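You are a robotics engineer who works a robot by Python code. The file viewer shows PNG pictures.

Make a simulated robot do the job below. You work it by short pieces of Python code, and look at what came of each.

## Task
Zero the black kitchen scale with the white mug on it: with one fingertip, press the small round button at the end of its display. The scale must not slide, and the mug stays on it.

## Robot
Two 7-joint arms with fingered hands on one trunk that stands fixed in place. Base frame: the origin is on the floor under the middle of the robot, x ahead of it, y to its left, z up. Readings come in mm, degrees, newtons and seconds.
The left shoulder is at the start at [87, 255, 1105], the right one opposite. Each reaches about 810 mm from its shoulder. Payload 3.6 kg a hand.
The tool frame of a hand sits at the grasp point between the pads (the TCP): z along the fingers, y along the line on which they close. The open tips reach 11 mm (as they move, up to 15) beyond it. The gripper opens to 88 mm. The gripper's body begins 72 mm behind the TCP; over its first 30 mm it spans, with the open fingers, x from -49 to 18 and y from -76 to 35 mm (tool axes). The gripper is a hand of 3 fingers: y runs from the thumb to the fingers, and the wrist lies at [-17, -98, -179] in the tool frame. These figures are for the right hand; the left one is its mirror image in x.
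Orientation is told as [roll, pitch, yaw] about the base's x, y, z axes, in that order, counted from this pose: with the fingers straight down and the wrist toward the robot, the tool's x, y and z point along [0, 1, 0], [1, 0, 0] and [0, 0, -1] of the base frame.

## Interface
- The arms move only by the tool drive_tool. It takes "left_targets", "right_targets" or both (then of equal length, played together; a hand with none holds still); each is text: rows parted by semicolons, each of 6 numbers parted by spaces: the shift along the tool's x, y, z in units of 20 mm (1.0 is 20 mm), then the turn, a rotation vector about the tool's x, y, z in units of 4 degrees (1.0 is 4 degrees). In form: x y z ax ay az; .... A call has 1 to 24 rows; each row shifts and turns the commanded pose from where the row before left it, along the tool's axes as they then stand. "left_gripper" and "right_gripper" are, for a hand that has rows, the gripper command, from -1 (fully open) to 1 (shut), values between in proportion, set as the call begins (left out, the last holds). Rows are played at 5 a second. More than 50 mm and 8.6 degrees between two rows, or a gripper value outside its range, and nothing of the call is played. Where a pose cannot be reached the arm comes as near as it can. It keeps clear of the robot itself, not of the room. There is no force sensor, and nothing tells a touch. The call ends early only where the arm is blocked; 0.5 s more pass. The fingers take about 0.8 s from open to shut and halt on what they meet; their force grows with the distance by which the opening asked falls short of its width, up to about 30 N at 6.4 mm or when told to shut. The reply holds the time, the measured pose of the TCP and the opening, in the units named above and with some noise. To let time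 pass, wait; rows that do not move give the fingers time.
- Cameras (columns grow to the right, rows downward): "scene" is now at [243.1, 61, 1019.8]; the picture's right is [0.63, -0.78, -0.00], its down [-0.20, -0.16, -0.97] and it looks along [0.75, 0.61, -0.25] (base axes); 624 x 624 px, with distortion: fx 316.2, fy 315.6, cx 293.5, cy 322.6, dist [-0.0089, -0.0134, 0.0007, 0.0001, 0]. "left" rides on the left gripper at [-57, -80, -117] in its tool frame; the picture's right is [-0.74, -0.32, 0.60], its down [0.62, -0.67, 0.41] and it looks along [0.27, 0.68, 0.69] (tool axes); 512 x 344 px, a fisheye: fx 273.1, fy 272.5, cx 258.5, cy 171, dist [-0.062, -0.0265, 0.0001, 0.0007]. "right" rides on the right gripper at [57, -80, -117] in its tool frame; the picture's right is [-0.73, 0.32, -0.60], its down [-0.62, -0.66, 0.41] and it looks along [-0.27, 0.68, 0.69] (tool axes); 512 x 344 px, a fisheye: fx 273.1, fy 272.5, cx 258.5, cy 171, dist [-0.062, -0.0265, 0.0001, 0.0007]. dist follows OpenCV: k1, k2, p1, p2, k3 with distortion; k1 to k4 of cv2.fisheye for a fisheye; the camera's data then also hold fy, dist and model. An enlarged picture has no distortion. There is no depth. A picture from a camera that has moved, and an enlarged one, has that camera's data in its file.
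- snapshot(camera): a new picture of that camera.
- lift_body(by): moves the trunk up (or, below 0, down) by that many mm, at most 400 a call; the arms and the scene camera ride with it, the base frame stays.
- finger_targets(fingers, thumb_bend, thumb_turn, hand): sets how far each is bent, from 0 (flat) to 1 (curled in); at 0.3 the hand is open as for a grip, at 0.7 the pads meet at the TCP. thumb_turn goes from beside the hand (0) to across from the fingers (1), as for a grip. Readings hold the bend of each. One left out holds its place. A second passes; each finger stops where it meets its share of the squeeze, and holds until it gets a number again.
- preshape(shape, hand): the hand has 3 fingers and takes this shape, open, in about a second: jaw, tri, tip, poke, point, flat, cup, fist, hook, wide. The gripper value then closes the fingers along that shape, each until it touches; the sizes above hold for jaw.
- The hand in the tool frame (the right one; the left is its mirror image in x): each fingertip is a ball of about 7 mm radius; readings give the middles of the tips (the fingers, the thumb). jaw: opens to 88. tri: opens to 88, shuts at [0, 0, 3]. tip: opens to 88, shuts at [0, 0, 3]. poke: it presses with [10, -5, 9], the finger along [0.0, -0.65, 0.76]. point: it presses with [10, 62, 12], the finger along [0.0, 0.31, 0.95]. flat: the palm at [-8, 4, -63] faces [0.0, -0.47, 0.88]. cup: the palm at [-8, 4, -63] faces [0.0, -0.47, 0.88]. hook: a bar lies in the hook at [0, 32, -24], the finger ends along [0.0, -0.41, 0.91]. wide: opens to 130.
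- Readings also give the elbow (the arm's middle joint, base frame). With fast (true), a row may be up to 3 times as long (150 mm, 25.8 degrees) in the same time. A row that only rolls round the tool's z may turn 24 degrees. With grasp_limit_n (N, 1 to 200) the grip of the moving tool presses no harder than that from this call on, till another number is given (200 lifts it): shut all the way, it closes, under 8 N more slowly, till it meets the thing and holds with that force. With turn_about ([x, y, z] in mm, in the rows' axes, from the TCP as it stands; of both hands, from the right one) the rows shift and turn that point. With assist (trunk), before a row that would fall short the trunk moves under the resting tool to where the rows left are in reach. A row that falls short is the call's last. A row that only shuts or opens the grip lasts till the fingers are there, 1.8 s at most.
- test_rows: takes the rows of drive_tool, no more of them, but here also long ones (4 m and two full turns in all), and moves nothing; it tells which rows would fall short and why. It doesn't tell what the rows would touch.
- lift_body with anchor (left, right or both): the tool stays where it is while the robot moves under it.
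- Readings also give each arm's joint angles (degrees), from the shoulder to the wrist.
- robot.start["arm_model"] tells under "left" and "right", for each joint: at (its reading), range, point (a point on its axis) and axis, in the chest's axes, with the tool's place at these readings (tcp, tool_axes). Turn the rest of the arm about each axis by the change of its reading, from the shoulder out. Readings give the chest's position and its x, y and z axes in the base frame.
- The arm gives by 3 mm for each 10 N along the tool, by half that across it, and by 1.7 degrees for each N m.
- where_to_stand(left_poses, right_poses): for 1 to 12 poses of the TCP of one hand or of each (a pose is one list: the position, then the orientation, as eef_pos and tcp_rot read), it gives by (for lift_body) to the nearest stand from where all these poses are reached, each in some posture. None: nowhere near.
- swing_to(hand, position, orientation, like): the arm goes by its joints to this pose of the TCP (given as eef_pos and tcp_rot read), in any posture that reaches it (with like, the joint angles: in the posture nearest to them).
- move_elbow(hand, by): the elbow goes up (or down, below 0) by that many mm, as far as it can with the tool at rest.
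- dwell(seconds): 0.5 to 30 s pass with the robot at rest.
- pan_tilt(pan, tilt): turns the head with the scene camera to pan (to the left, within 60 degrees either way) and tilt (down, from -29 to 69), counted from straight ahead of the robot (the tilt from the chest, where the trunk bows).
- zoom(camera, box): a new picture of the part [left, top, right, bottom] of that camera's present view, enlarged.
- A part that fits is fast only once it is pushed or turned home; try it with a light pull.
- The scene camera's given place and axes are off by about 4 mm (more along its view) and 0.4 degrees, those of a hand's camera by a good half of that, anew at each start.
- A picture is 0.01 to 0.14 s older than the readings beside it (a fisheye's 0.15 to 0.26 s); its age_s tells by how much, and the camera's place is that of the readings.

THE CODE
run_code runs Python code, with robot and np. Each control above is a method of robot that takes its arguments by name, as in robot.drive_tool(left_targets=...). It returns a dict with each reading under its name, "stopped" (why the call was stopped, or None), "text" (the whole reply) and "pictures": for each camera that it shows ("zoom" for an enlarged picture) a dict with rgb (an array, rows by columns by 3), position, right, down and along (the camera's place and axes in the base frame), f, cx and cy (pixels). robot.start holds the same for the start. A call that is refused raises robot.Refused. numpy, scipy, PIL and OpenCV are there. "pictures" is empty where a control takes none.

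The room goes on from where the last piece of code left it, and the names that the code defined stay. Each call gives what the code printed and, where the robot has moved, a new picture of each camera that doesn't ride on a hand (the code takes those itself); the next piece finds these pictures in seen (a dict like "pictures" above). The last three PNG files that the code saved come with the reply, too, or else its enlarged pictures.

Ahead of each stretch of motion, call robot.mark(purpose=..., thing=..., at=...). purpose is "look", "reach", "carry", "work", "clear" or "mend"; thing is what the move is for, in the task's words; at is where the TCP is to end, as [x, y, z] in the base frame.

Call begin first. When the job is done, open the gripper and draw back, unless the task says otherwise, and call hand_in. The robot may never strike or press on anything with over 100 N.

Request:
begin()

```text
The code runs in /workdir/runs/start0.
time_s: 0.0
left_eef_pos: [414.0, 398.7, 1093.9]
left_tcp_rot: [0.0, 0.0, 0.0]
left_finger_gap: 87.7
left_shape: jaw
left_bend: [0.3, 0.3, 0.97]
left_fingertips: [[-10.3, 50.9, 2.8], [10.1, 51.7, 3.1], [-0.7, -50.8, 0.6]]
left_joint angles: [30.6, 95.3, 13.7, 126.5, 92.3, -84.6, 37.8]
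left_elbow: [99.3, 564.4, 1148.9]
right_eef_pos: [539.5, 20.9, 1043.5]
right_tcp_rot: [0.0, 0.1, 0.0]
right_finger_gap: 87.8
right_shape: jaw
right_bend: [0.3, 0.3, 0.97]
right_fingertips: [[10.2, 51.2, 2.3], [-10.6, 51.4, 3.1], [-0.5, -51.0, 1.0]]
right_joint angles: [120.2, 10.2, -91.7, 94.3, -106.9, 86.7, -95.1]
right_elbow: [378.0, -281.1, 1213.7]
trunk travel left (down, up): [-250.0, 507.0]
chest position: [71.3, 1.4, 1107.2]
chest axes: [[0.9842, 0.0002, -0.1769], [-0.0004, 1.0, -0.0013], [0.1769, 0.0013, 0.9842]]
head pan, tilt: [39.1, 14.3]
at 0 s; pictures: scene
```

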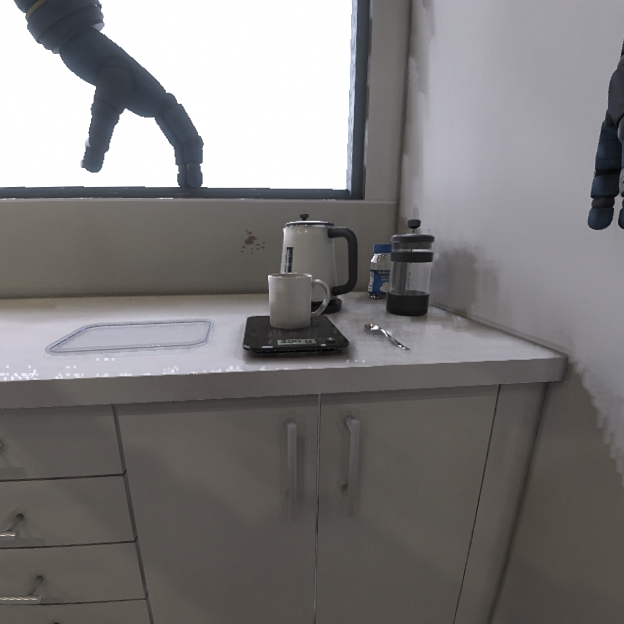

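```python
import numpy as np, cv2
from PIL import Image
print(robot.start.keys())
for k,v in robot.start.items():
    if k not in('pictures','text'): print(k,v)
sc=robot.start['pictures']['scene']
print({k:v for k,v in sc.items() if k!='rgb'})
z=robot.zoom(camera='scene',box=[230,255,360,385])
zz=z['pictures']['zoom']; print({k:v for k,v in zz.items() if k!='rgb'}, zz['rgb'].shape)
Image.fromarray(zz['rgb']).save('z1.png')
l=robot.snapshot(camera='left')['pictures']['left']; Image.fromarray(l['rgb']).save('l.png')
r=robot.snapshot(camera='right')['pictures']['right']; Image.fromarray(r['rgb']).save('r.png')
print({k:v for k,v in l.items() if k!='rgb'})
print({k:v for k,v in r.items() if k!='rgb'})
```

```text
dict_keys(['stopped', 'text', 'time_s', 'left_eef_pos', 'left_tcp_rot', 'left_finger_gap', 'left_shape', 'left_bend', 'left_fingertips', 'left_joint angles', 'left_elbow', 'right_eef_pos', 'right_tcp_rot', 'right_finger_gap', 'right_shape', 'right_bend', 'right_fingertips', 'right_joint angles', 'right_elbow', 'trunk travel left (down, up)', 'chest position', 'chest axes', 'head pan, tilt', 'pictures', 'arm_model'])
stopped None
time_s 0.0
left_eef_pos [414.0, 398.7, 1093.9]
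left_tcp_rot [0.0, 0.0, 0.0]
left_finger_gap 87.7
left_shape jaw
left_bend [0.3, 0.3, 0.97]
left_fingertips [[-10.3, 50.9, 2.8], [10.1, 51.7, 3.1], [-0.7, -50.8, 0.6]]
left_joint angles [30.6, 95.3, 13.7, 126.5, 92.3, -84.6, 37.8]
left_elbow [99.3, 564.4, 1148.9]
right_eef_pos [539.5, 20.9, 1043.5]
right_tcp_rot [0.0, 0.1, 0.0]
right_finger_gap 87.8
right_shape jaw
right_bend [0.3, 0.3, 0.97]
right_fingertips [[10.2, 51.2, 2.3], [-10.6, 51.4, 3.1], [-0.5, -51.0, 1.0]]
right_joint angles [120.2, 10.2, -91.7, 94.3, -106.9, 86.7, -95.1]
right_elbow [378.0, -281.1, 1213.7]
trunk travel left (down, up) [-250.0, 507.0]
chest position [71.3, 1.4, 1107.2]
chest axes [[0.9842, 0.0002, -0.1769], [-0.0004, 1.0, -0.0013], [0.1769, 0.0013, 0.9842]]
head pan, tilt [39.1, 14.3]
arm_model {'left': {'at': [30.57, 95.32, 13.66, 126.52, 92.31, -84.62, 37.8], 'range': [[-66.0, 170.0], [-23.0, 147.0], [-147.0, 147.0], [2.0, 144.0], [-164.0, 164.0], [-115.0, 115.0], [-172.0, 172.0]], 'point': [[16.1, 185.2, 0.6], [16.1, 253.2, 0.7], [11.6, 346.4, 8.3], [22.1, 563.2, 46.3], [88.9, 529.8, 107.7], [206.9, 410.2, 208.3], [247.4, 410.3, 171.1]], 'axis': [[0.0002, -1.0, -0.0013], [0.8592, -0.0004, 0.5116], [0.0476, -0.9956, -0.0809], [0.6979, 0.0911, -0.7104], [-0.6027, 0.6106, -0.5138], [-0.4148, -0.7897, -0.452], [-0.7352, -0.0018, 0.6779]], 'slides': [False, False, False, False, False, False, False], 'tcp': [335.2, 393.9, 49.8], 'tool_axes': [[-0.0008, 1.0, 0.0018], [0.9838, 0.0005, 0.1792], [0.1792, 0.0019, -0.9838]]}, 'right': {'at': [120.24, 10.16, -91.69, 94.28, -106.94, 86.67, -95.14], 'range': [[-66.0, 170.0], [-23.0, 147.0], [-147.0, 147.0], [2.0, 144.0], [-164.0, 164.0], [-115.0, 115.0], [-172.0, 172.0]], 'point': [[16.2, -188.0, 0.2], [16.2, -256.0, 0.1], [95.6, -272.6, 46.7], [285.9, -282.5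, 157.5], [320.4, -193.9, 174.7], [340.6, 0.8, 180.1], [381.0, 0.9, 142.8]], 'axis': [[0.0002, -1.0, -0.0013], [0.5065, 0.0012, -0.8622], [0.8487, -0.1769, 0.4983], [-0.5018, 0.0278, 0.8645], [0.103, 0.9943, 0.0278], [-0.6754, 0.0904, -0.7319], [0.735, 0.0012, -0.6781]], 'slides': [False, False, False, False, False, False, False], 'tcp': [468.8, 17.9, 21.6], 'tool_axes': [[-0.0003, 1.0, 0.0015], [0.9839, 0.0, 0.1789], [0.1789, 0.0015, -0.9839]]}}
{'position': array([ 243.1,   61. , 1019.8]), 'right': array([ 0.6305, -0.7762, -0.0011]), 'down': array([-0.1952, -0.1572, -0.9681]), 'along': array([ 0.7512,  0.6106, -0.2506]), 'f': 316.2, 'cx': 293.5, 'cy': 322.6, 'fy': 315.6, 'dist': array([-0.0089, -0.0134,  0.0007,  0.0001,  0.    ]), 'model': 'radial', 'age_s': 0.042}
{'position': array([ 243.1,   61. , 1019.8]), 'right': array([ 0.6305, -0.7762, -0.0011]), 'down': array([-0.1952, -0.1572, -0.9681]), 'along': array([ 0.7512,  0.6106, -0.2506]), 'f': 1512.6, 'cx': 304.6, 'cy': 324.6, 'age_s': 0.042} (624, 624, 3)
{'position': array([ 333. ,  339.8, 1210.7]), 'right': array([-0.3186, -0.736 , -0.5973]), 'down': array([-0.6658,  0.6223, -0.4116]), 'along': array([ 0.6746,  0.2666, -0.6883]), 'f': 273.1, 'cx': 258.5, 'cy': 171.0, 'fy': 272.5, 'dist': array([-0.062 , -0.0265,  0.0001,  0.0007]), 'model': 'fisheye', 'age_s': 0.218}
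{'position': array([ 459.6,   76. , 1159.9]), 'right': array([ 0.3197, -0.734 ,  0.5992]), 'down': array([-0.6657, -0.6239, -0.4092]), 'along': array([ 0.6743, -0.2681, -0.6881]), 'f': 273.1, 'cx': 258.5, 'cy': 171.0, 'fy': 272.5, 'dist': array([-0.062 , -0.0265,  0.0001,  0.0007]), 'model': 'fisheye', 'age_s': 0.176}
at 0 s; pictures: z1.png, l.png, r.png
```

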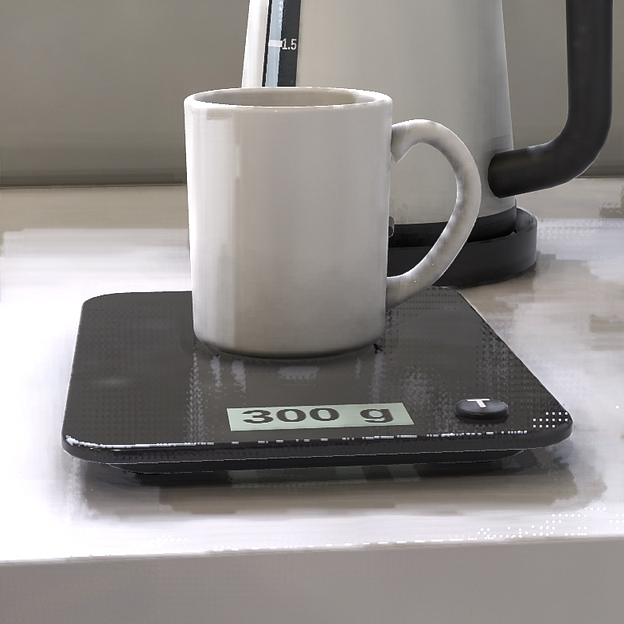

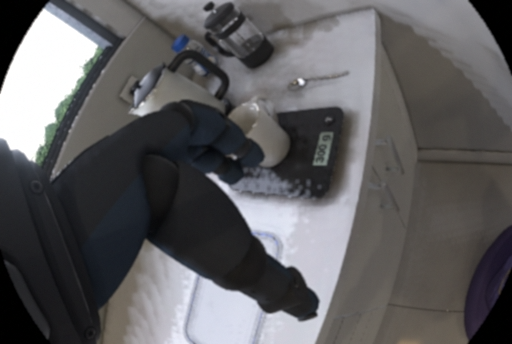

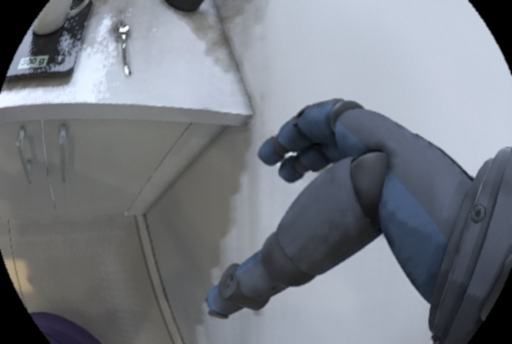

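```python
def Z(cam,box,name):
    p=robot.zoom(camera=cam,box=box)['pictures']['zoom']
    Image.fromarray(p['rgb']).save(name)
    print(cam,{k:v for k,v in p.items() if k!='rgb'},p['rgb'].shape)
    return p
zs=Z('scene',[260,300,364,404],'zs.png')
zl=Z('left',[280,95,380,195],'zl.png')
zr=Z('right',[10,10,110,110],'zr.png')
```

```text
scene {'position': array([ 243.1,   61. , 1019.8]), 'right': array([ 0.6305, -0.7762, -0.0011]), 'down': array([-0.1952, -0.1572, -0.9681]), 'along': array([ 0.7512,  0.6106, -0.2506]), 'f': 1891.4, 'cx': 201.1, 'cy': 135.6, 'age_s': 0.042} (624, 624, 3)
left {'position': array([ 333. ,  339.8, 1210.7]), 'right': array([-0.3186, -0.736 , -0.5973]), 'down': array([-0.6658,  0.6223, -0.4116]), 'along': array([ 0.6746,  0.2666, -0.6883]), 'f': 1208.5, 'cx': -96.1, 'cy': 388.3, 'age_s': 0.218} (512, 512, 3)
right {'position': array([ 459.6,   76. , 1159.9]), 'right': array([ 0.3197, -0.734 ,  0.5992]), 'down': array([-0.6657, -0.6239, -0.4092]), 'along': array([ 0.6743, -0.2681, -0.6881]), 'f': 272.1, 'cx': 583.3, 'cy': 583.3, 'age_s': 0.176} (512, 512, 3)
at 0 s; pictures: zs.png, zl.png, zr.png
```

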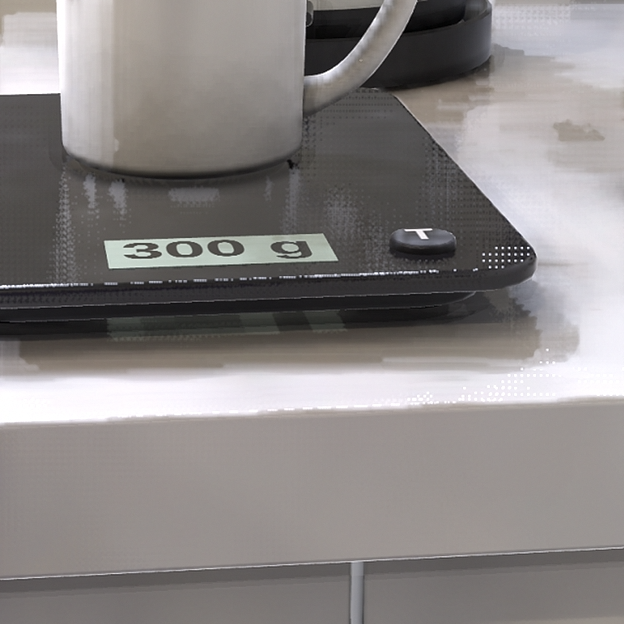

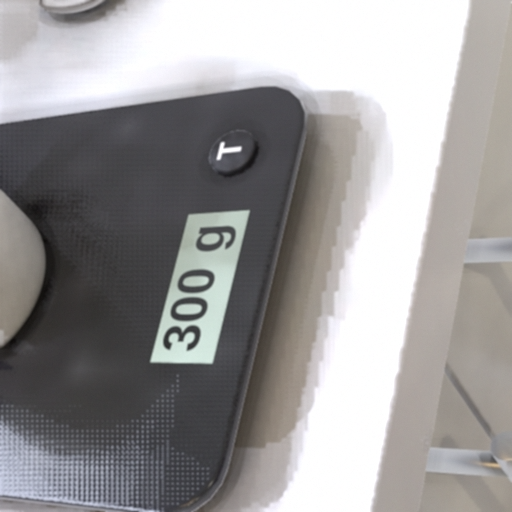

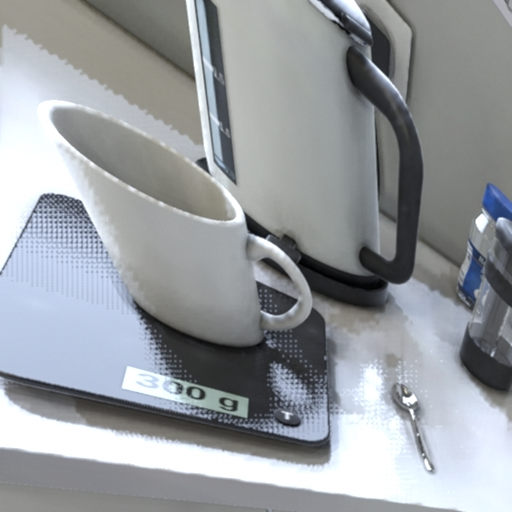

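```python
def ray(p,u,v):
    d=p['right']*(u-p['cx'])/p['f']+p['down']*(v-p['cy'])/p['f']+p['along']
    return np.array(p['position'],float), d/np.linalg.norm(d)
def tri(obs):
    A=np.zeros((3,3));b=np.zeros(3);R=[]
    for p,u,v in obs:
        o,d=ray(p,u,v);M=np.eye(3)-np.outer(d,d);A+=M;b+=M@o;R.append((o,M))
    x=np.linalg.solve(A,b)
    return x.round(1),[round(float(np.linalg.norm(M@(x-o))),1) for o,M in R]
def onz(p,u,v,z):
    o,d=ray(p,u,v);return (o+d*(z-o[2])/d[2]).round(1)
def proj(p,X):
    q=np.array(X)-p['position'];z=q@p['along']
    return np.array([p['cx']+p['f']*(q@p['right'])/z,p['cy']+p['f']*(q@p['down'])/z])
print('T',tri([(zs,421,234),(zl,230,151),(zr,288,415)]))
print('T sl',tri([(zs,421,234),(zl,230,151)]))
print('T lr',tri([(zl,230,151),(zr,288,415)]))
print('T sr',tri([(zs,421,234),(zr,288,415)]))
print('disp far-left',tri([(zs,104,240),(zl,150,362),(zr,127,366)]))
print('disp near-left',tri([(zs,108,269),(zl,213,364),(zr,121,388)]))
print('disp far-right',tri([(zs,324,233),(zl,188,214),(zr,249,398)]))
print('disp near-right',tri([(zs,337,261),(zl,250,210),(zr,247,418)]))
zs2=Z('scene',[318,331,342,355],'zs2.png')
zl2=Z('left',[316,105,346,135],'zl2.png')
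```

```text
T (array([653.6, 317.6, 869.9]), [2.0, 2.2, 3.1])
T sl (array([650.8, 316.4, 869.9]), [1.0, 1.0])
T lr (array([652.6, 316.3, 872.6]), [2.3, 2.3])
T sr (array([659.9, 323.4, 865.8]), [0.3, 0.3])
disp far-left (array([601.1, 385.2, 867.7]), [1.5, 1.3, 2.4])
disp near-left (array([583.8, 368.2, 867.5]), [1.4, 1.4, 2.5])
disp far-right (array([644.4, 343.2, 867.5]), [1.8, 1.8, 2.8])
disp near-right (array([626.6, 326. , 867.5]), [1.9, 1.7, 2.4])
scene {'position': array([ 243.1,   61. , 1019.8]), 'right': array([ 0.6305, -0.7762, -0.0011]), 'down': array([-0.1952, -0.1572, -0.9681]), 'along': array([ 0.7512,  0.6106, -0.2506]), 'f': 4099.5, 'cx': -161.2, 'cy': 47.0, 'age_s': 0.042} (624, 624, 3)
left {'position': array([ 333. ,  339.8, 1210.7]), 'right': array([-0.3186, -0.736 , -0.5973]), 'down': array([-0.6658,  0.6223, -0.4116]), 'along': array([ 0.6746,  0.2666, -0.6883]), 'f': 1910.0, 'cx': -278.3, 'cy': 632.8, 'age_s': 0.218} (512, 512, 3)
at 0 s; pictures: zs2.png, zl2.png
```

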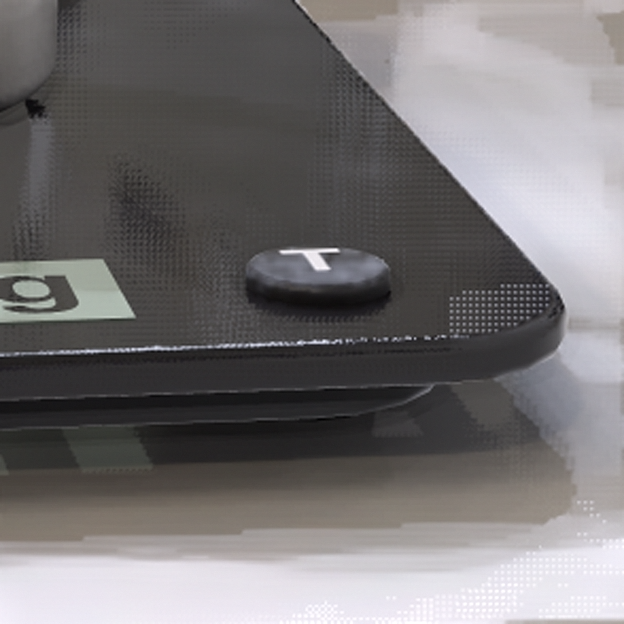

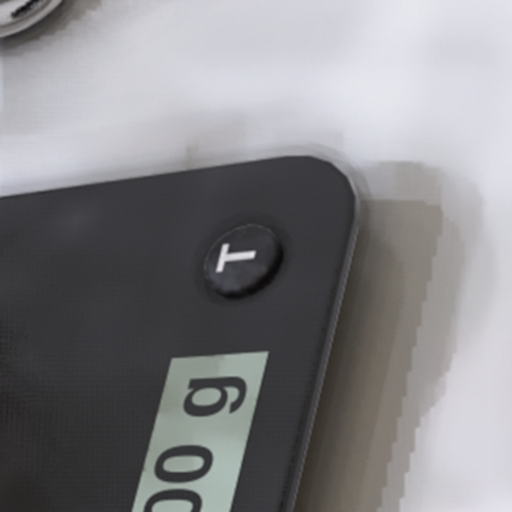

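```python
from scipy.spatial.transform import Rotation as Rot
print('mug base',onz(zs,182,178,867.5),onz(zs,63,145,867.5),onz(zs,302,145,867.5))
print('mug rim near', tri([(zz,288,110),(zr,140,195)]))
print('handle', tri([(zz,470,185),(zr,305,298)]))
print('scale corners',onz(zz,62,440,867.5),onz(zz,574,425,867.5),onz(zz,82,295,867.5),onz(zz,455,287,867.5))
print('btn width',onz(zs2,246,268,870),onz(zs2,390,268,870))
print('T2',tri([(zs2,317,261),(zl2,239,258)]))
R0=np.array([[0,1,0],[1,0,0],[0,0,-1.]]).T
def Rm(rpy): return Rot.from_euler('xyz',rpy,degrees=True).as_matrix()@R0
def rows_from(p0,Ra,poses):
    out=[];p=np.array(p0,float);R=Ra
    for q,Q in poses:
        d=R.T@(np.array(q)-p)/20; w=Rot.from_matrix(R.T@Q).as_rotvec(degrees=True)/4
        out.append(' '.join('%.4f'%x for x in list(d)+list(w)));p=np.array(q,float);R=Q
    return '; '.join(out)
B=np.array([652,316.5,870.5])
tipoff=np.array([-10,62,12.])
p0=np.array(robot.start['left_eef_pos']);Ra=Rm(robot.start['left_tcp_rot'])
def approach(p0,Ra,Rb,tipend,n=10):
    t0=p0+Ra@tipoff
    c1=t0+(tipend-t0)*np.array([.45,.45,.2]); c2=tipend+np.array([-15,0,70])
    w=Rot.from_matrix(Ra.T@Rb).as_rotvec();P=[]
    for i in range(1,n+1):
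        s=i/n; s=0.5*s+0.5*(3*s*s-2*s**3)
        t=(1-s)**3*t0+3*(1-s)**2*s*c1+3*(1-s)*s*s*c2+s**3*tipend
        Q=Ra@Rot.from_rotvec(w*min(1,s*1.1)).as_matrix()
        P.append((t-Q@tipoff,Q))
    return P
for rpy in ([0,10,15],[0,10,0],[0,15,25]):
    P=approach(p0,Ra,Rm(rpy),B+[0,0,30])
    P.append((P[-1][0]+[0,0,-35],P[-1][1]))
    print(rpy,P[-2][0].round(1),robot.test_rows(left_targets=rows_from(p0,Ra,P))['text'])
```

```text
mug base [657.3 404.9 867.5] [663.1 458.6 867.5] [710.4 399.9 867.5]
mug rim near (array([665. , 412.7, 958.6]), [1.2, 1.2])
handle (array([742.6, 383.3, 923.8]), [0.4, 0.4])
scale corners [541.4 400.6 867.5] [654.3 284.3 867.5] [678.8 539.9 867.5] [793.3 422.1 867.5]
btn width [640.4 320.7 870. ] [651.3 307.1 870. ]
T2 (array([650.5, 316.1, 869.9]), [0.9, 0.9])
[0, 10, 15] [592.4 310.9 923.1] every row is in reach
left fingertips at the last pose, as now bent (base frame): [[640.0, 312.0, 878.0], [635.0, 331.0, 878.0], [541.0, 295.0, 898.0]]
[0, 10, 0] [593.  326.5 923.1] every row is in reach
left fingertips at the last pose, as now bent (base frame): [[640.0, 314.0, 878.0], [640.0, 334.0, 878.0], [540.0, 324.0, 898.0]]
[0, 15, 25] [596.3 301.6 928.1] every row is in reach
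left fingertips at the last pose, as now bent (base frame): [[642.0, 310.0, 879.0], [634.0, 328.0, 879.0], [549.0, 278.0, 907.0]]
at 0 s; pictures: scene
```

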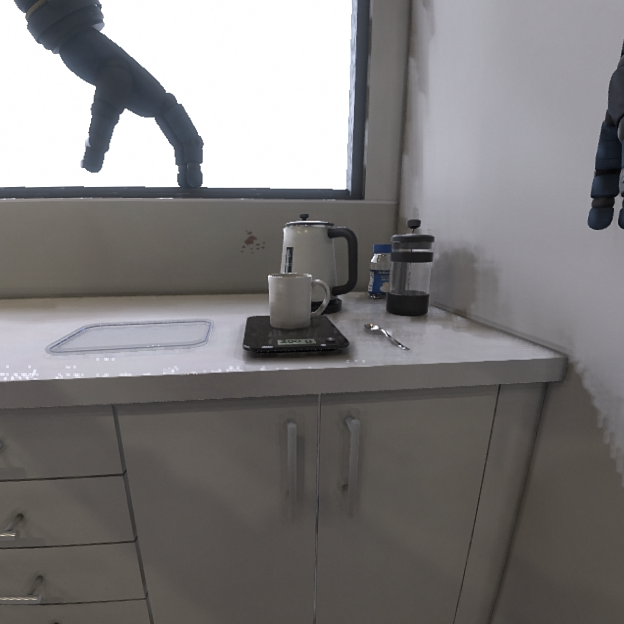

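```python
B=np.array([651.5,316.5,870.3])
Rb=Rm([0,10,15])
hover=B+[0,0,25]
robot.mark(purpose='reach',thing='round button of the black kitchen scale',at=[float(x) for x in (hover-Rb@tipoff).round(1)])
r=robot.preshape(shape='point',hand='left');print(r['text'])
p0=np.array(r['left_eef_pos']);Ra=Rm(r['left_tcp_rot'])
P=approach(p0,Ra,Rb,hover,n=10)
for q,Q in P: print((q+Q@tipoff).round(0))
```

```text
time_s: 1.6
left_eef_pos: [412.9, 397.0, 1093.7]
left_tcp_rot: [-0.1, 0.0, 0.0]
left_finger_gap: 82.3
left_shape: point
left_bend: [0.59, 1.0, 0.57]
left_fingertips: [[-10.3, 17.2, 6.7], [10.3, 16.0, 6.6], [-20.1, 24.3, -18.5]]
left_joint angles: [30.4, 95.5, 13.6, 126.5, 92.4, -84.4, 37.9]
left_elbow: [100.7, 562.7, 1149.6]
right_eef_pos: [539.1, 20.6, 1043.2]
right_tcp_rot: [0.0, 0.1, 0.0]
right_finger_gap: 87.8
right_shape: jaw
right_bend: [0.3, 0.3, 0.97]
right_fingertips: [[10.2, 51.2, 2.3], [-10.6, 51.4, 3.1], [-0.5, -51.0, 1.0]]
right_joint angles: [120.2, 10.2, -91.7, 94.3, -106.9, 86.7, -95.1]
right_elbow: [378.0, -281.1, 1213.7]
trunk travel left (down, up): [-250.0, 507.0]
chest position: [71.3, 1.4, 1107.2]
chest axes: [[0.9842, -0.0002, -0.1769], [0.0, 1.0, -0.0013], [0.1769, 0.0013, 0.9842]]
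head pan, tilt: [39.1, 14.3]
[ 490.  381. 1074.]
[ 511.  372. 1062.]
[ 536.  362. 1045.]
[ 562.  351. 1025.]
[ 587.  340. 1001.]
[610. 331. 975.]
[628. 323. 950.]
[640. 319. 928.]
[648. 317. 909.]
[652. 316. 895.]
at 2 s; pictures: scene
```

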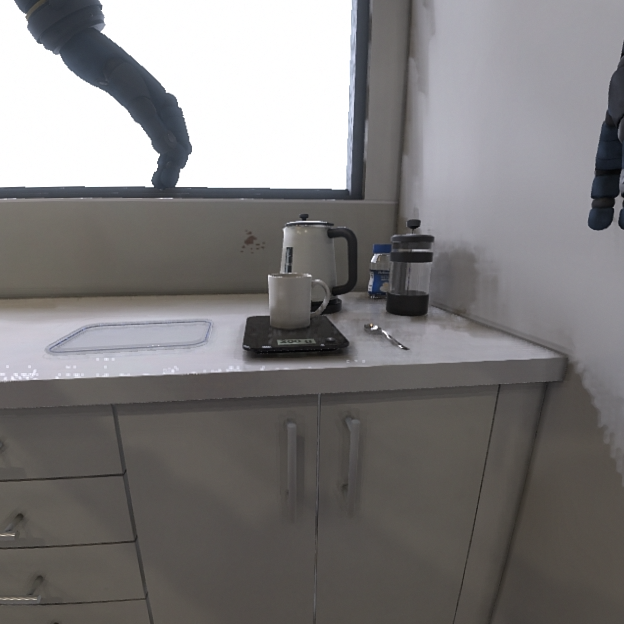

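```python
s=robot.snapshot(camera='left');print(s['text']);Image.fromarray(s['pictures']['left']['rgb']).save('l.png')
zh=Z('scene',[70,40,240,210],'zh.png')
```

```text
taken
scene {'position': array([ 243.1,   60.9, 1019.8]), 'right': array([ 0.6302, -0.7764, -0.0011]), 'down': array([-0.1953, -0.1571, -0.9681]), 'along': array([ 0.7515,  0.6103, -0.2506]), 'f': 1081.1, 'cx': 802.0, 'cy': 1010.5, 'age_s': 0.035} (624, 624, 3)
at 2 s; pictures: l.png, zh.png
```

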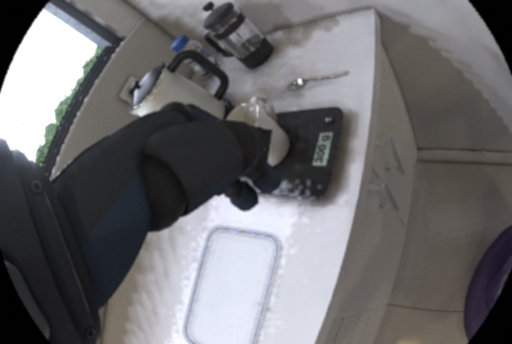

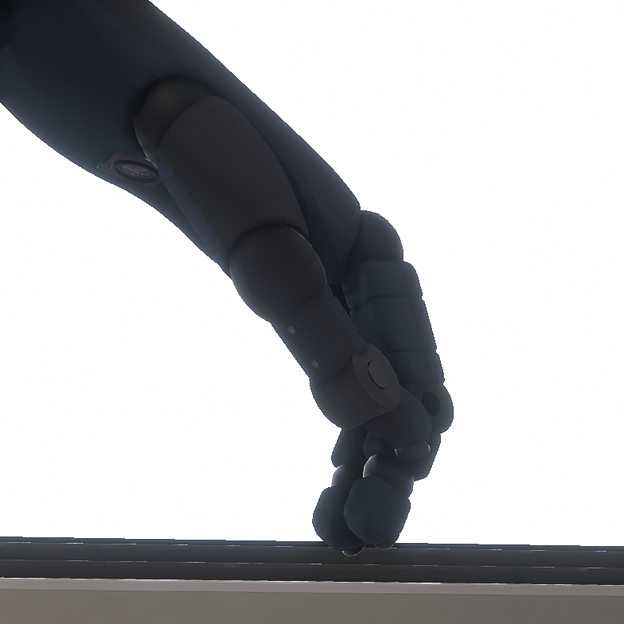

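```python
from PIL import ImageDraw
im=Image.fromarray(zh['rgb']).point(lambda v:min(255,v*2));d=ImageDraw.Draw(im)
for t in r['left_fingertips']:
    X=p0+Ra@np.array(t);u,v=proj(zh,X);rad=7*zh['f']/((X-zh['position'])@zh['along'])
    d.ellipse([u-rad,v-rad,u+rad,v+rad],outline='red');print(X.round(1),u,v,rad)
im.crop((250,330,520,600)).resize((810,810),Image.LANCZOS).save('zh2.png')
tips=np.array(r['left_fingertips'])
tipoff=np.array([-10.3,16.8,6.7])
for rpy in ([20,0,15],[20,-5,0],[22,-5,15],[-20,-5,15]):
    Q=Rm(rpy)
    P=approach(p0,Ra,Q,B+[0,0,32])
    P.append((P[-1][0]+[0,0,-30],P[-1][1]))
    print(rpy,P[-2][0].round(1),robot.test_rows(left_targets=rows_from(p0,Ra,P))['text'])
    print(' wrist',(P[-1][0]+Q@[17,-98,-179]).round(0),'cam',(P[-1][0]+Q@[-57,-80,-117]).round(0))
```

```text
[ 430.1  386.7 1087. ] 348.901416440731 498.37903581545663 23.464697050244034
[ 428.9  407.3 1087.1] 310.51329785861947 506.3273014750989 22.64634580489054
[ 437.2  376.9 1112.2] 380.1225078790847 403.98784859563 23.980560009090407
[20, 0, 15] [633.4 319.3 912.1] every row is in reach
left fingertips at the last pose, as now bent (base frame): [[650.0, 316.0, 874.0], [645.0, 335.0, 881.0], [662.0, 300.0, 895.0]]
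 wrist [ 550.  250. 1056.] cam [580. 208. 973.]
[20, -5, 0] [633.9 323.9 910.6] every row is in reach
left fingertips at the last pose, as now bent (base frame): [[650.0, 316.0, 874.0], [650.0, 335.0, 881.0], [656.0, 298.0, 896.0]]
 wrist [ 521.  279. 1045.] cam [546. 230. 964.]
[22, -5, 15] [632.7 318.7 910.9] every row is in reach
left fingertips at the last pose, as now bent (base frame): [[650.0, 317.0, 874.0], [645.0, 334.0, 882.0], [660.0, 299.0, 895.0]]
 wrist [ 537.  240. 1044.] cam [573. 203. 961.]
[-20, -5, 15] [632.  323.7 903.6] every row is in reach
left fingertips at the last pose, as now bent (base frame): [[650.0, 316.0, 874.0], [646.0, 334.0, 867.0], [655.0, 317.0, 902.0]]
 wrist [ 504.  369. 1027.] cam [548. 287. 996.]
at 2 s; pictures: scene, zh2.png
```

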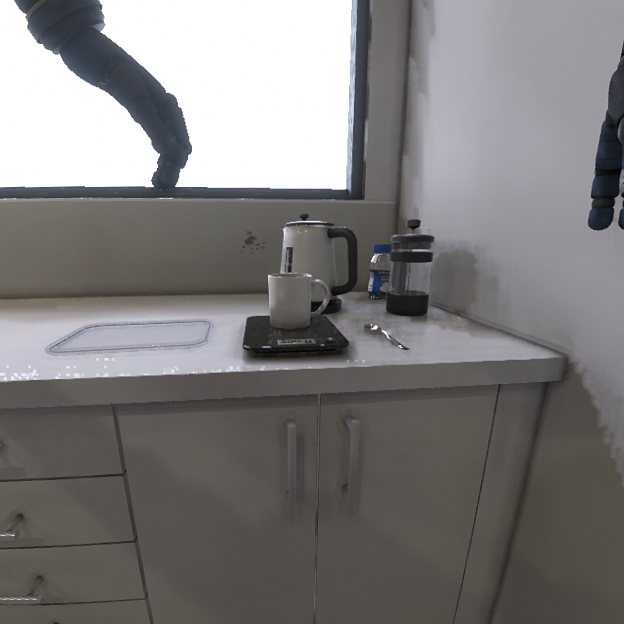

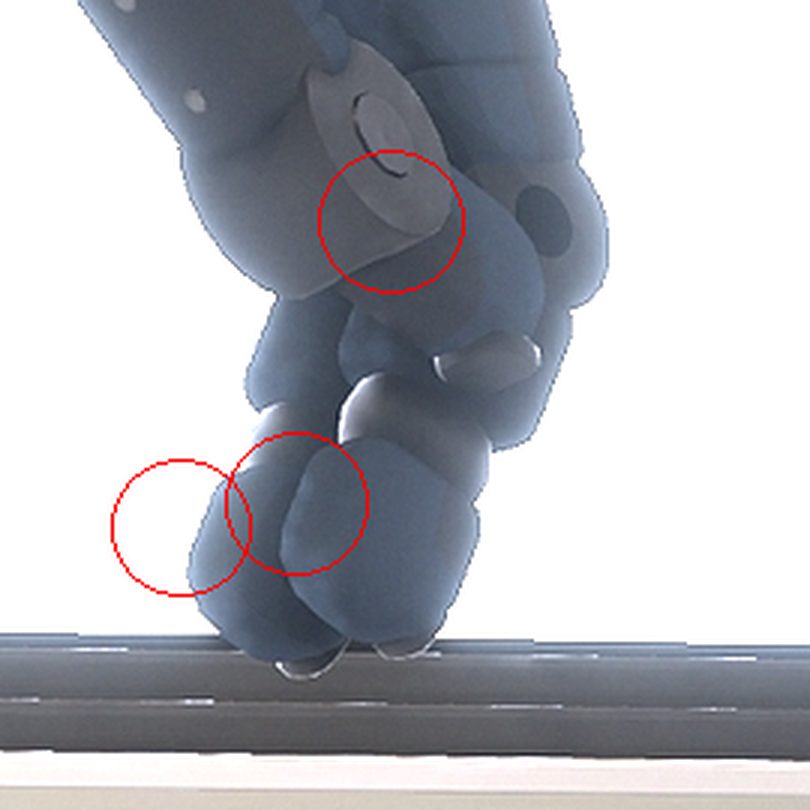

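```python
zf=Z('left',[200,110,310,220],'zf.png')
im=Image.fromarray(zf['rgb']).point(lambda v:min(255,v*2));d=ImageDraw.Draw(im)
for t in r['left_fingertips']:
    X=p0+Ra@np.array(t);u,v=proj(zf,X);rad=7*zf['f']/((X-zf['position'])@zf['along'])
    d.ellipse([u-rad,v-rad,u+rad,v+rad],outline='red');print(X.round(1),u,v,rad)
im.save('zf.png')
zg=Z('scene',[125,115,215,205],'zg.png')
im=Image.fromarray(zg['rgb']).point(lambda v:min(255,v*2));d=ImageDraw.Draw(im)
for t in r['left_fingertips']:
    X=p0+Ra@np.array(t);u,v=proj(zg,X);rad=7*zg['f']/((X-zg['position'])@zg['along'])
    d.ellipse([u-rad,v-rad,u+rad,v+rad],outline='red');print(X.round(1),u,v,rad)
im.save('zg.png')
print(robot.test_rows(left_targets='0 0 0 0 0 0')['text'])
```

```text
left {'position': array([ 332.4,  338.7, 1211.3]), 'right': array([-0.3201, -0.7349, -0.5979]), 'down': array([-0.6655,  0.6236, -0.4102]), 'along': array([ 0.6743,  0.2666, -0.6886]), 'f': 1223.7, 'cx': 272.6, 'cy': 284.7, 'age_s': 0.211} (512, 512, 3)
[ 430.1  386.7 1087. ] 330.4708951103187 403.0567209633165 52.150521591824194
[ 428.9  407.3 1087.1] 221.69786072075834 498.4787402962758 50.71817238606364
[ 437.2  376.9 1112.2] 252.79693910353961 241.47121762578166 57.4601464755182
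scene {'position': array([ 243.1,   60.9, 1019.8]), 'right': array([ 0.6302, -0.7764, -0.0011]), 'down': array([-0.1953, -0.1571, -0.9681]), 'along': array([ 0.7515,  0.6103, -0.2506]), 'f': 2118.9, 'cx': 1149.1, 'cy': 1415.8, 'age_s': 0.035} (624, 624, 3)
[ 430.1  386.7 1087. ] 261.05024631973413 412.06943760001 45.98959076844149
[ 428.9  407.3 1087.1] 185.81152236853984 427.64762657995266 44.385664717401326
[ 437.2  376.9 1112.2] 322.24196831467236 227.06760002708347 47.00065544654674
every row is in reach
left fingertips at the last pose, as now bent (base frame): [[428.0, 386.0, 1089.0], [428.0, 406.0, 1089.0], [435.0, 376.0, 1115.0]]
at 2 s; pictures: scene, zf.png, zg.png
```

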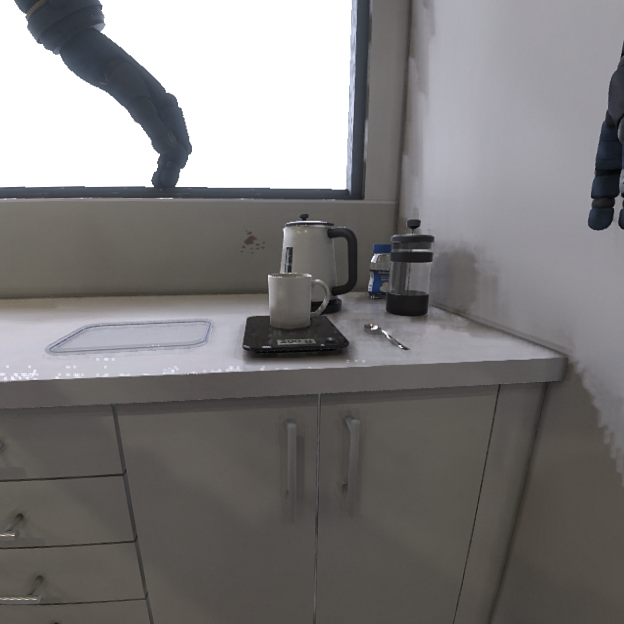

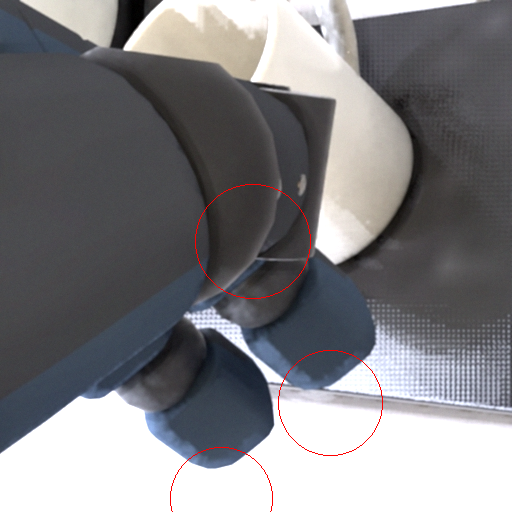

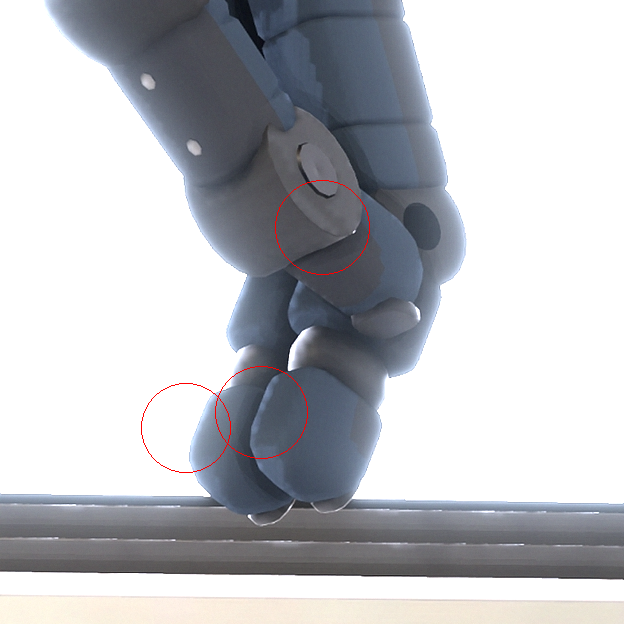

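```python
for n,a,b in (('index',(312,322),(315,437)),('middle',(210,398),(252,450))):
    X,e=tri([(zf,*a),(zg,*b)]);print(n,X,e,(Ra.T@(X-p0)).round(1))
print('cam in tool',Ra.T@(zf['position']-p0))
sr=robot.snapshot(camera='right')['pictures']['right']
print(r['text'][:300])
```

```text
index [ 441.   385.3 1086.1] [2.9, 2.9] [-11.7  28.1   7.6]
middle [ 441.6  404.6 1086.5] [3.2, 3.2] [ 7.6 28.7  7.2]
cam in tool [ -58.50516182  -80.5        -117.49806824]
time_s: 1.6
left_eef_pos: [412.9, 397.0, 1093.7]
left_tcp_rot: [-0.1, 0.0, 0.0]
left_finger_gap: 82.3
left_shape: point
left_bend: [0.59, 1.0, 0.57]
left_fingertips: [[-10.3, 17.2, 6.7], [10.3, 16.0, 6.6], [-20.1, 24.3, -18.5]]
left_joint angles: [30.4, 95.5, 13.6, 126.5, 92.4, -84.4, 37.9]
left_elb
at 2 s; pictures: none, as the robot has not moved
```

```python
def mark_tips(p,pos,R,tips,name,gain=2):
    im=Image.fromarray(p['rgb']).point(lambda v:min(255,v*gain));d=ImageDraw.Draw(im)
    for t in tips:
        X=np.array(pos)+R@np.array(t);u,v=proj(p,X);rad=7*p['f']/((X-p['position'])@p['along'])
        d.ellipse([u-rad,v-rad,u+rad,v+rad],outline='red');print(X.round(1),round(u),round(v),round(rad))
    im.save(name)
a=Z('right',[220,80,340,200],'a.png');mark_tips(a,r['right_eef_pos'],Rm(r['right_tcp_rot']),r['right_fingertips'],'a.png',1.5)
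b=Z('scene',[534,150,624,240],'b.png');mark_tips(b,r['right_eef_pos'],Rm(r['right_tcp_rot']),r['right_fingertips'],'b.png')
st=robot.start
c=dict(sc);k=4;c['rgb']=np.array(Image.fromarray(sc['rgb']).crop((60,60,230,230)).resize((680,680),Image.LANCZOS));c['f']=sc['f']*k*0.99;c['cx']=(sc['cx']-60+.5)*k;c['cy']=(sc['cy']-60+.5)*k
mark_tips(c,st['left_eef_pos'],Rm(st['left_tcp_rot']),st['left_fingertips'],'c.png')
```

```text
right {'position': array([ 459.3,   75.8, 1159.6]), 'right': array([ 0.3199, -0.7336,  0.5997]), 'down': array([-0.6664, -0.6241, -0.4079]), 'along': array([ 0.6735, -0.2691, -0.6885]), 'f': 1077.5, 'cx': 160.7, 'cy': 392.3, 'age_s': 0.203} (512, 512, 3)
[ 590.3   30.8 1040.8] 182 329 41
[ 590.5   10.  1040. ] 267 406 40
[ 488.1   20.1 1042.3] -29 986 65
scene {'position': array([ 243.1,   60.9, 1019.8]), 'right': array([ 0.6302, -0.7764, -0.0011]), 'down': array([-0.1953, -0.1571, -0.9681]), 'along': array([ 0.7515,  0.6103, -0.2506]), 'f': 1920.4, 'cx': -1478.4, 'cy': 1117.8, 'age_s': 0.035} (624, 624, 3)
[ 590.3   30.8 1040.8] 481 443 57
[ 590.5   10.  1040. ] 728 440 60
[ 488.1   20.1 1042.3] 848 327 88
[ 464.9  388.4 1091.1] 525 464 25
[ 465.7  408.8 1090.8] 487 475 24
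[ 363.2  398.  1093.3] 97 387 32
at 2 s; pictures: a.png, b.png, c.png
```

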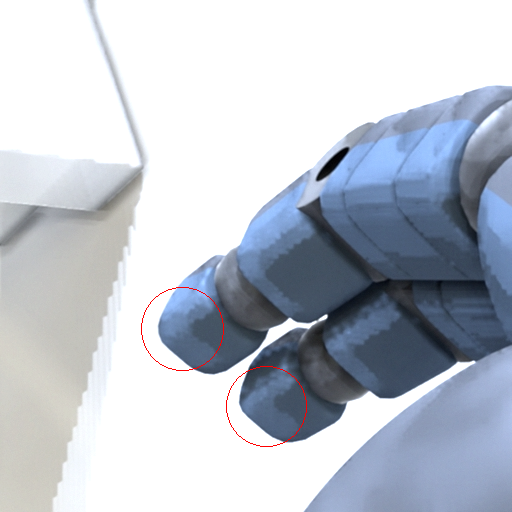

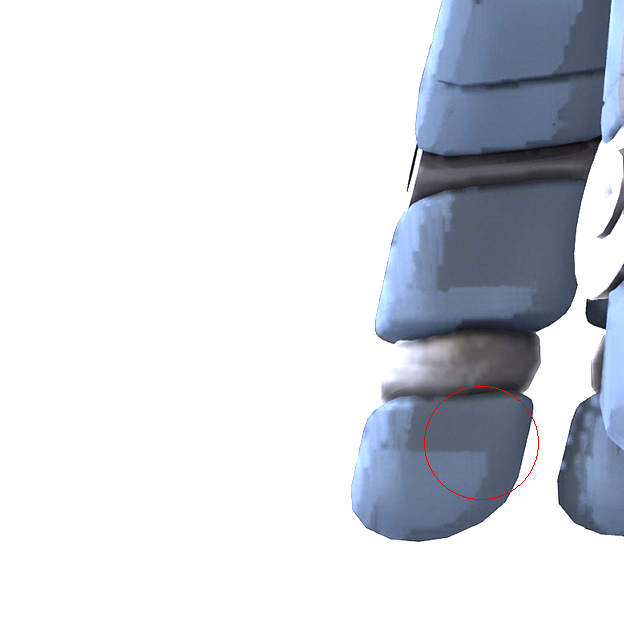

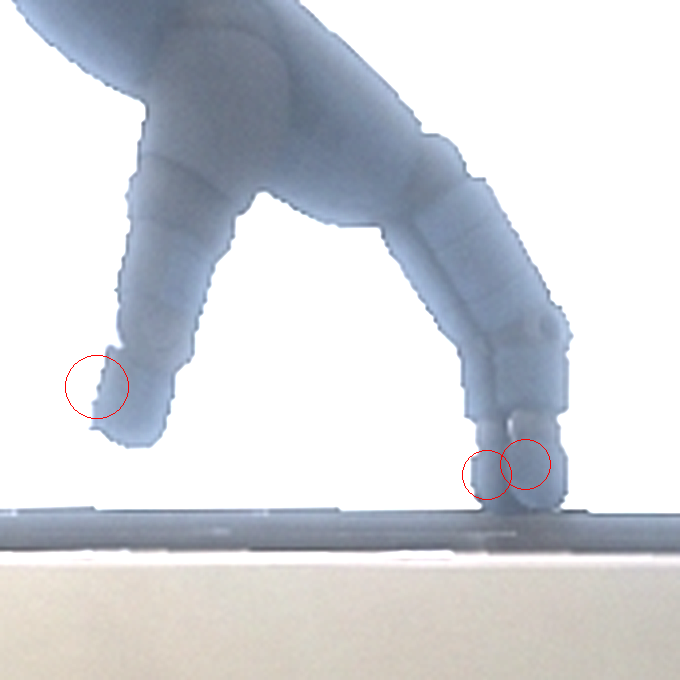

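```python
def fproj(p,X):
    q=np.array(X)-p['position'];x,y,z=q@p['right'],q@p['down'],q@p['along']
    rr=np.hypot(x,y);th=np.arctan2(rr,z);k=p['dist'];td=th*(1+k[0]*th**2+k[1]*th**4+k[2]*th**6+k[3]*th**8)
    return np.array([p['cx']+p['f']*td*x/rr,p['cy']+p['fy']*td*y/rr])
def mark_f(p,pos,R,tips,name,box=(190,100,330,240),k=5):
    im=Image.fromarray(p['rgb']).point(lambda v:min(255,v*2.5)).crop(box).resize(((box[2]-box[0])*k,(box[3]-box[1])*k),Image.LANCZOS);d=ImageDraw.Draw(im)
    for t in tips:
        X=np.array(pos)+R@np.array(t);u,v=(fproj(p,X)+.5-box[:2])*k;rad=k*7*p['f']/np.linalg.norm(X-p['position'])
        d.ellipse([u-rad,v-rad,u+rad,v+rad],outline='red')
    im.save(name)
mark_f(l,st['left_eef_pos'],Rm(st['left_tcp_rot']),st['left_fingertips'],'a.png')
l2=robot.snapshot(camera='left')['pictures']['left']
mark_f(l2,p0,Ra,r['left_fingertips'],'b.png')
print(s.keys())
```

```text
dict_keys(['stopped', 'text', 'taken', 'pictures'])
at 2 s; pictures: a.png, b.png
```

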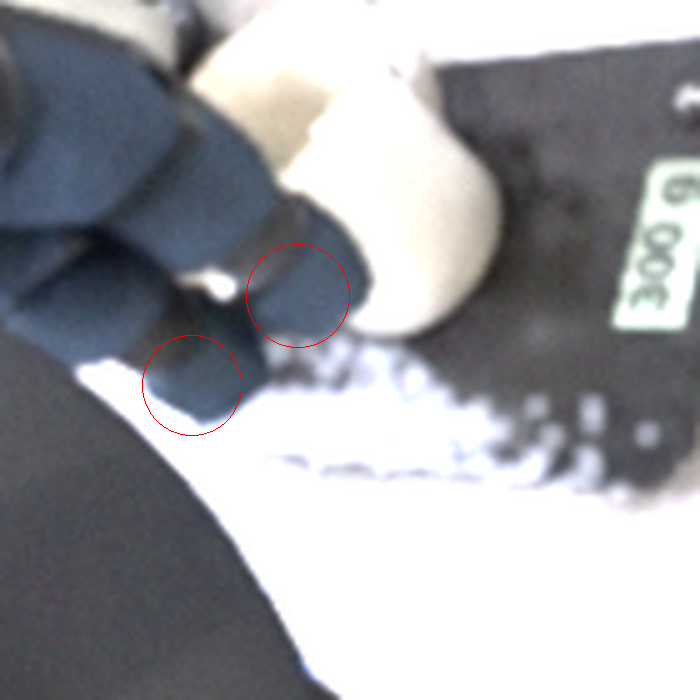

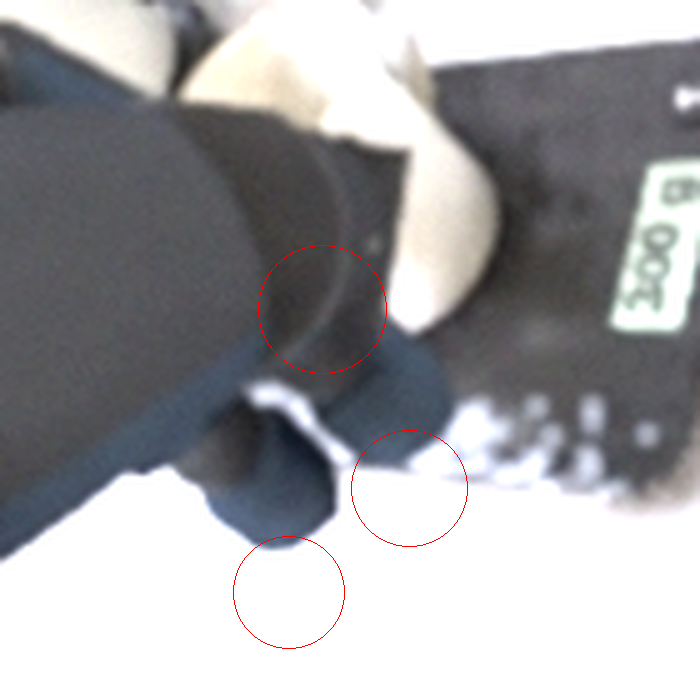

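```python
r=robot.dwell(seconds=0.5);print(r['text'][:420])
p0=np.array(r['left_eef_pos']);Ra=Rm(r['left_tcp_rot'])
zf=Z('left',[200,110,330,240],'zf.png');mark_tips(zf,p0,Ra,r['left_fingertips'],'zf.png')
zg=Z('scene',[115,105,225,215],'zg.png');mark_tips(zg,p0,Ra,r['left_fingertips'],'zg.png')
```

```text
time_s: 2.1
left_eef_pos: [412.9, 397.0, 1093.6]
left_tcp_rot: [-0.1, 0.0, 0.0]
left_finger_gap: 82.3
left_shape: point
left_bend: [0.64, 1.0, 0.58]
left_fingertips: [[-10.3, 13.1, 5.9], [9.4, 11.8, 4.8], [-19.2, 22.4, -17.8]]
left_joint angles: [30.4, 95.5, 13.6, 126.5, 92.4, -84.4, 37.9]
left_elbow: [100.7, 562.7, 1149.6]
right_eef_pos: [539.1, 20.6, 1043.2]
right_tcp_rot: [0.0, 0.1, 0.0]
right_finger_gap: 87.8
rig
left {'position': array([ 332.4,  338.8, 1211.3]), 'right': array([-0.3202, -0.735 , -0.5978]), 'down': array([-0.6655,  0.6236, -0.4102]), 'along': array([ 0.6742,  0.2665, -0.6888]), 'f': 1018.9, 'cx': 229.0, 'cy': 239.2, 'age_s': 0.219} (512, 512, 3)
[ 426.   386.7 1087.7] 284 355 44
[ 424.7  406.4 1088.8] 192 431 43
[ 435.3  377.8 1111.4] 216 217 48
scene {'position': array([ 243.1,   60.9, 1019.8]), 'right': array([ 0.6302, -0.7764, -0.0011]), 'down': array([-0.1953, -0.1571, -0.9681]), 'along': array([ 0.7515,  0.6103, -0.2506]), 'f': 1730.2, 'cx': 996.9, 'cy': 1215.1, 'age_s': 0.043} (624, 624, 3)
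[ 426.   386.7 1087.7] 250 388 38
[ 424.7  406.4 1088.8] 190 395 37
[ 435.3  377.8 1111.4] 310 248 38
at 2 s; pictures: scene, zf.png, zg.png
```

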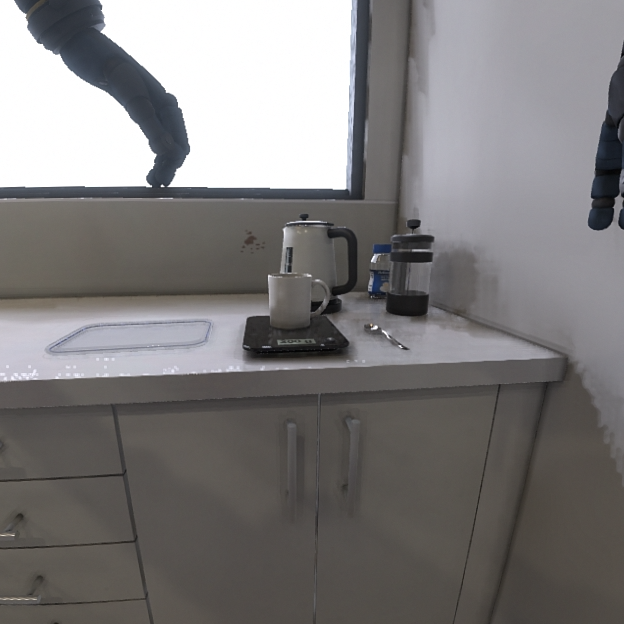

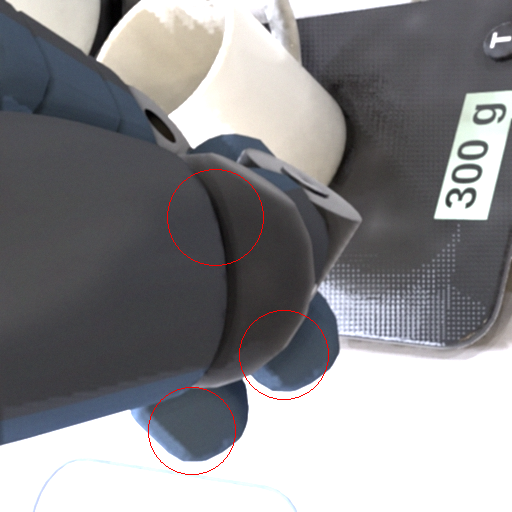

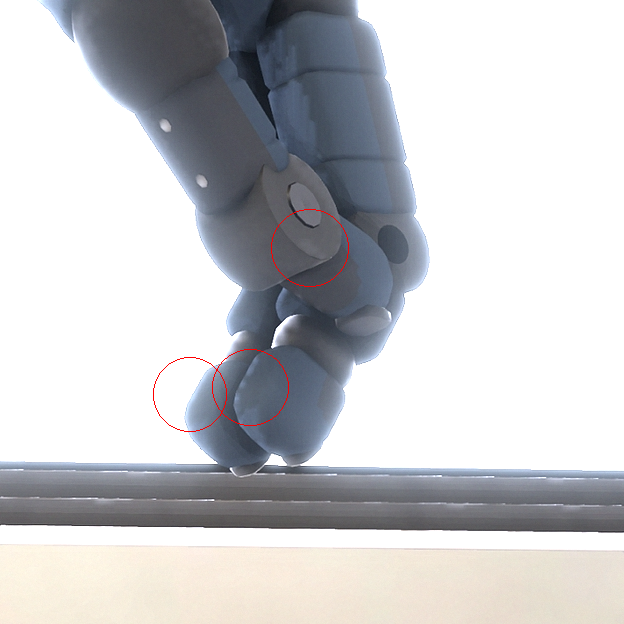

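```python
tipoff=np.array(r['left_fingertips'][0])
Rb=Rm([22,-10,15])
hover=B+[0,0,30]
P=approach(p0,Ra,Rb,hover,n=11)
rows=rows_from(p0,Ra,P)
t=robot.test_rows(left_targets=rows);print(t['text'])
if 'every row is in reach' in t['text']:
    robot.mark(purpose='reach',thing='round button of the black kitchen scale',at=[float(x) for x in P[-1][0].round(1)])
    r=robot.drive_tool(left_targets=rows);print(r['text'],r['stopped']);print('aim',P[-1][0])
    p1=np.array(r['left_eef_pos']);R1=Rm(r['left_tcp_rot'])
    print([ (p1+R1@np.array(t)).round(1) for t in r['left_fingertips']])
    hs=Z('scene',[280,285,370,375],'hs.png')
    hl=Z('left',[210,130,340,260],'hl.png')
    hr=Z('right',[10,30,90,110],'hr.png')
```

```text
every row is in reach
left fingertips at the last pose, as now bent (base frame): [[650.0, 316.0, 903.0], [643.0, 333.0, 910.0], [660.0, 300.0, 922.0]]
time_s: 5.5
left_eef_pos: [633.4, 321.1, 910.5]
left_tcp_rot: [22.1, -10.2, 15.2]
left_finger_gap: 82.3
left_shape: point
left_bend: [0.65, 1.0, 0.57]
left_fingertips: [[-9.5, 11.6, 4.9], [9.4, 11.8, 4.8], [-20.7, 21.6, -20.0]]
left_joint angles: [-53.7, 144.5, 46.7, 99.4, 52.9, -71.5, 84.6]
left_elbow: [339.4, 419.8, 1196.7]
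right_eef_pos: [539.2, 20.5, 1043.3]
right_tcp_rot: [0.0, 0.1, 0.0]
right_finger_gap: 87.8
right_shape: jaw
right_bend: [0.3, 0.3, 0.97]
right_fingertips: [[10.2, 51.2, 2.3], [-10.6, 51.4, 3.1], [-0.5, -51.0, 1.0]]
right_joint angles: [121.8, 10.1, -91.6, 94.4, -105.7, 87.0, -95.1]
right_elbow: [381.5, -282.1, 1209.2]
left joints allow a turn about the tool's z of: [100.0, -20.0]
trunk travel left (down, up): [-250.0, 507.0]
chest position: [72.5, 1.7, 1099.5]
chest axes: [[0.9828, -0.0002, -0.1845], [0.0, 1.0, -0.0007], [0.1845, 0.0007, 0.9828]]
head pan, tilt: [39.1, 14.3] None
aim [635.57418801 319.83142697 907.2123156 ]
[array([647.6, 317.8, 904.6]), array([642. , 334.3, 911.7]), array([659.1, 300.4, 924.9])]
scene {'position': array([ 245.3,   60.3, 1011.8]), 'right': array([ 0.6302, -0.7764, -0.0021]), 'down': array([-0.1961, -0.1566, -0.968 ]), 'along': array([ 0.7513,  0.6104, -0.2509]), 'f': 2185.8, 'cx': 94.0, 'cy': 260.6, 'age_s': 0.029} (624, 624, 3)
left {'position': array([567.5, 203. , 981.4]), 'right': array([-0.0431, -0.4836, -0.8742]), 'down': array([-0.7991,  0.5419, -0.2604]), 'along': array([ 0.5997,  0.6874, -0.4098]), 'f': 998.0, 'cx': 187.6, 'cy': 157.2, 'age_s': 0.205} (512, 512, 3)
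right {'position': array([ 459.3,   75.7, 1159.7]), 'right': array([ 0.3201, -0.7337,  0.5994]), 'down': array([-0.6662, -0.6241, -0.4081]), 'along': array([ 0.6736, -0.2687, -0.6885]), 'f': 273.9, 'cx': 587.2, 'cy': 587.2, 'age_s': 0.196} (512, 512, 3)
at 6 s; pictures: scene, hs.png, hl.png, hr.png
```

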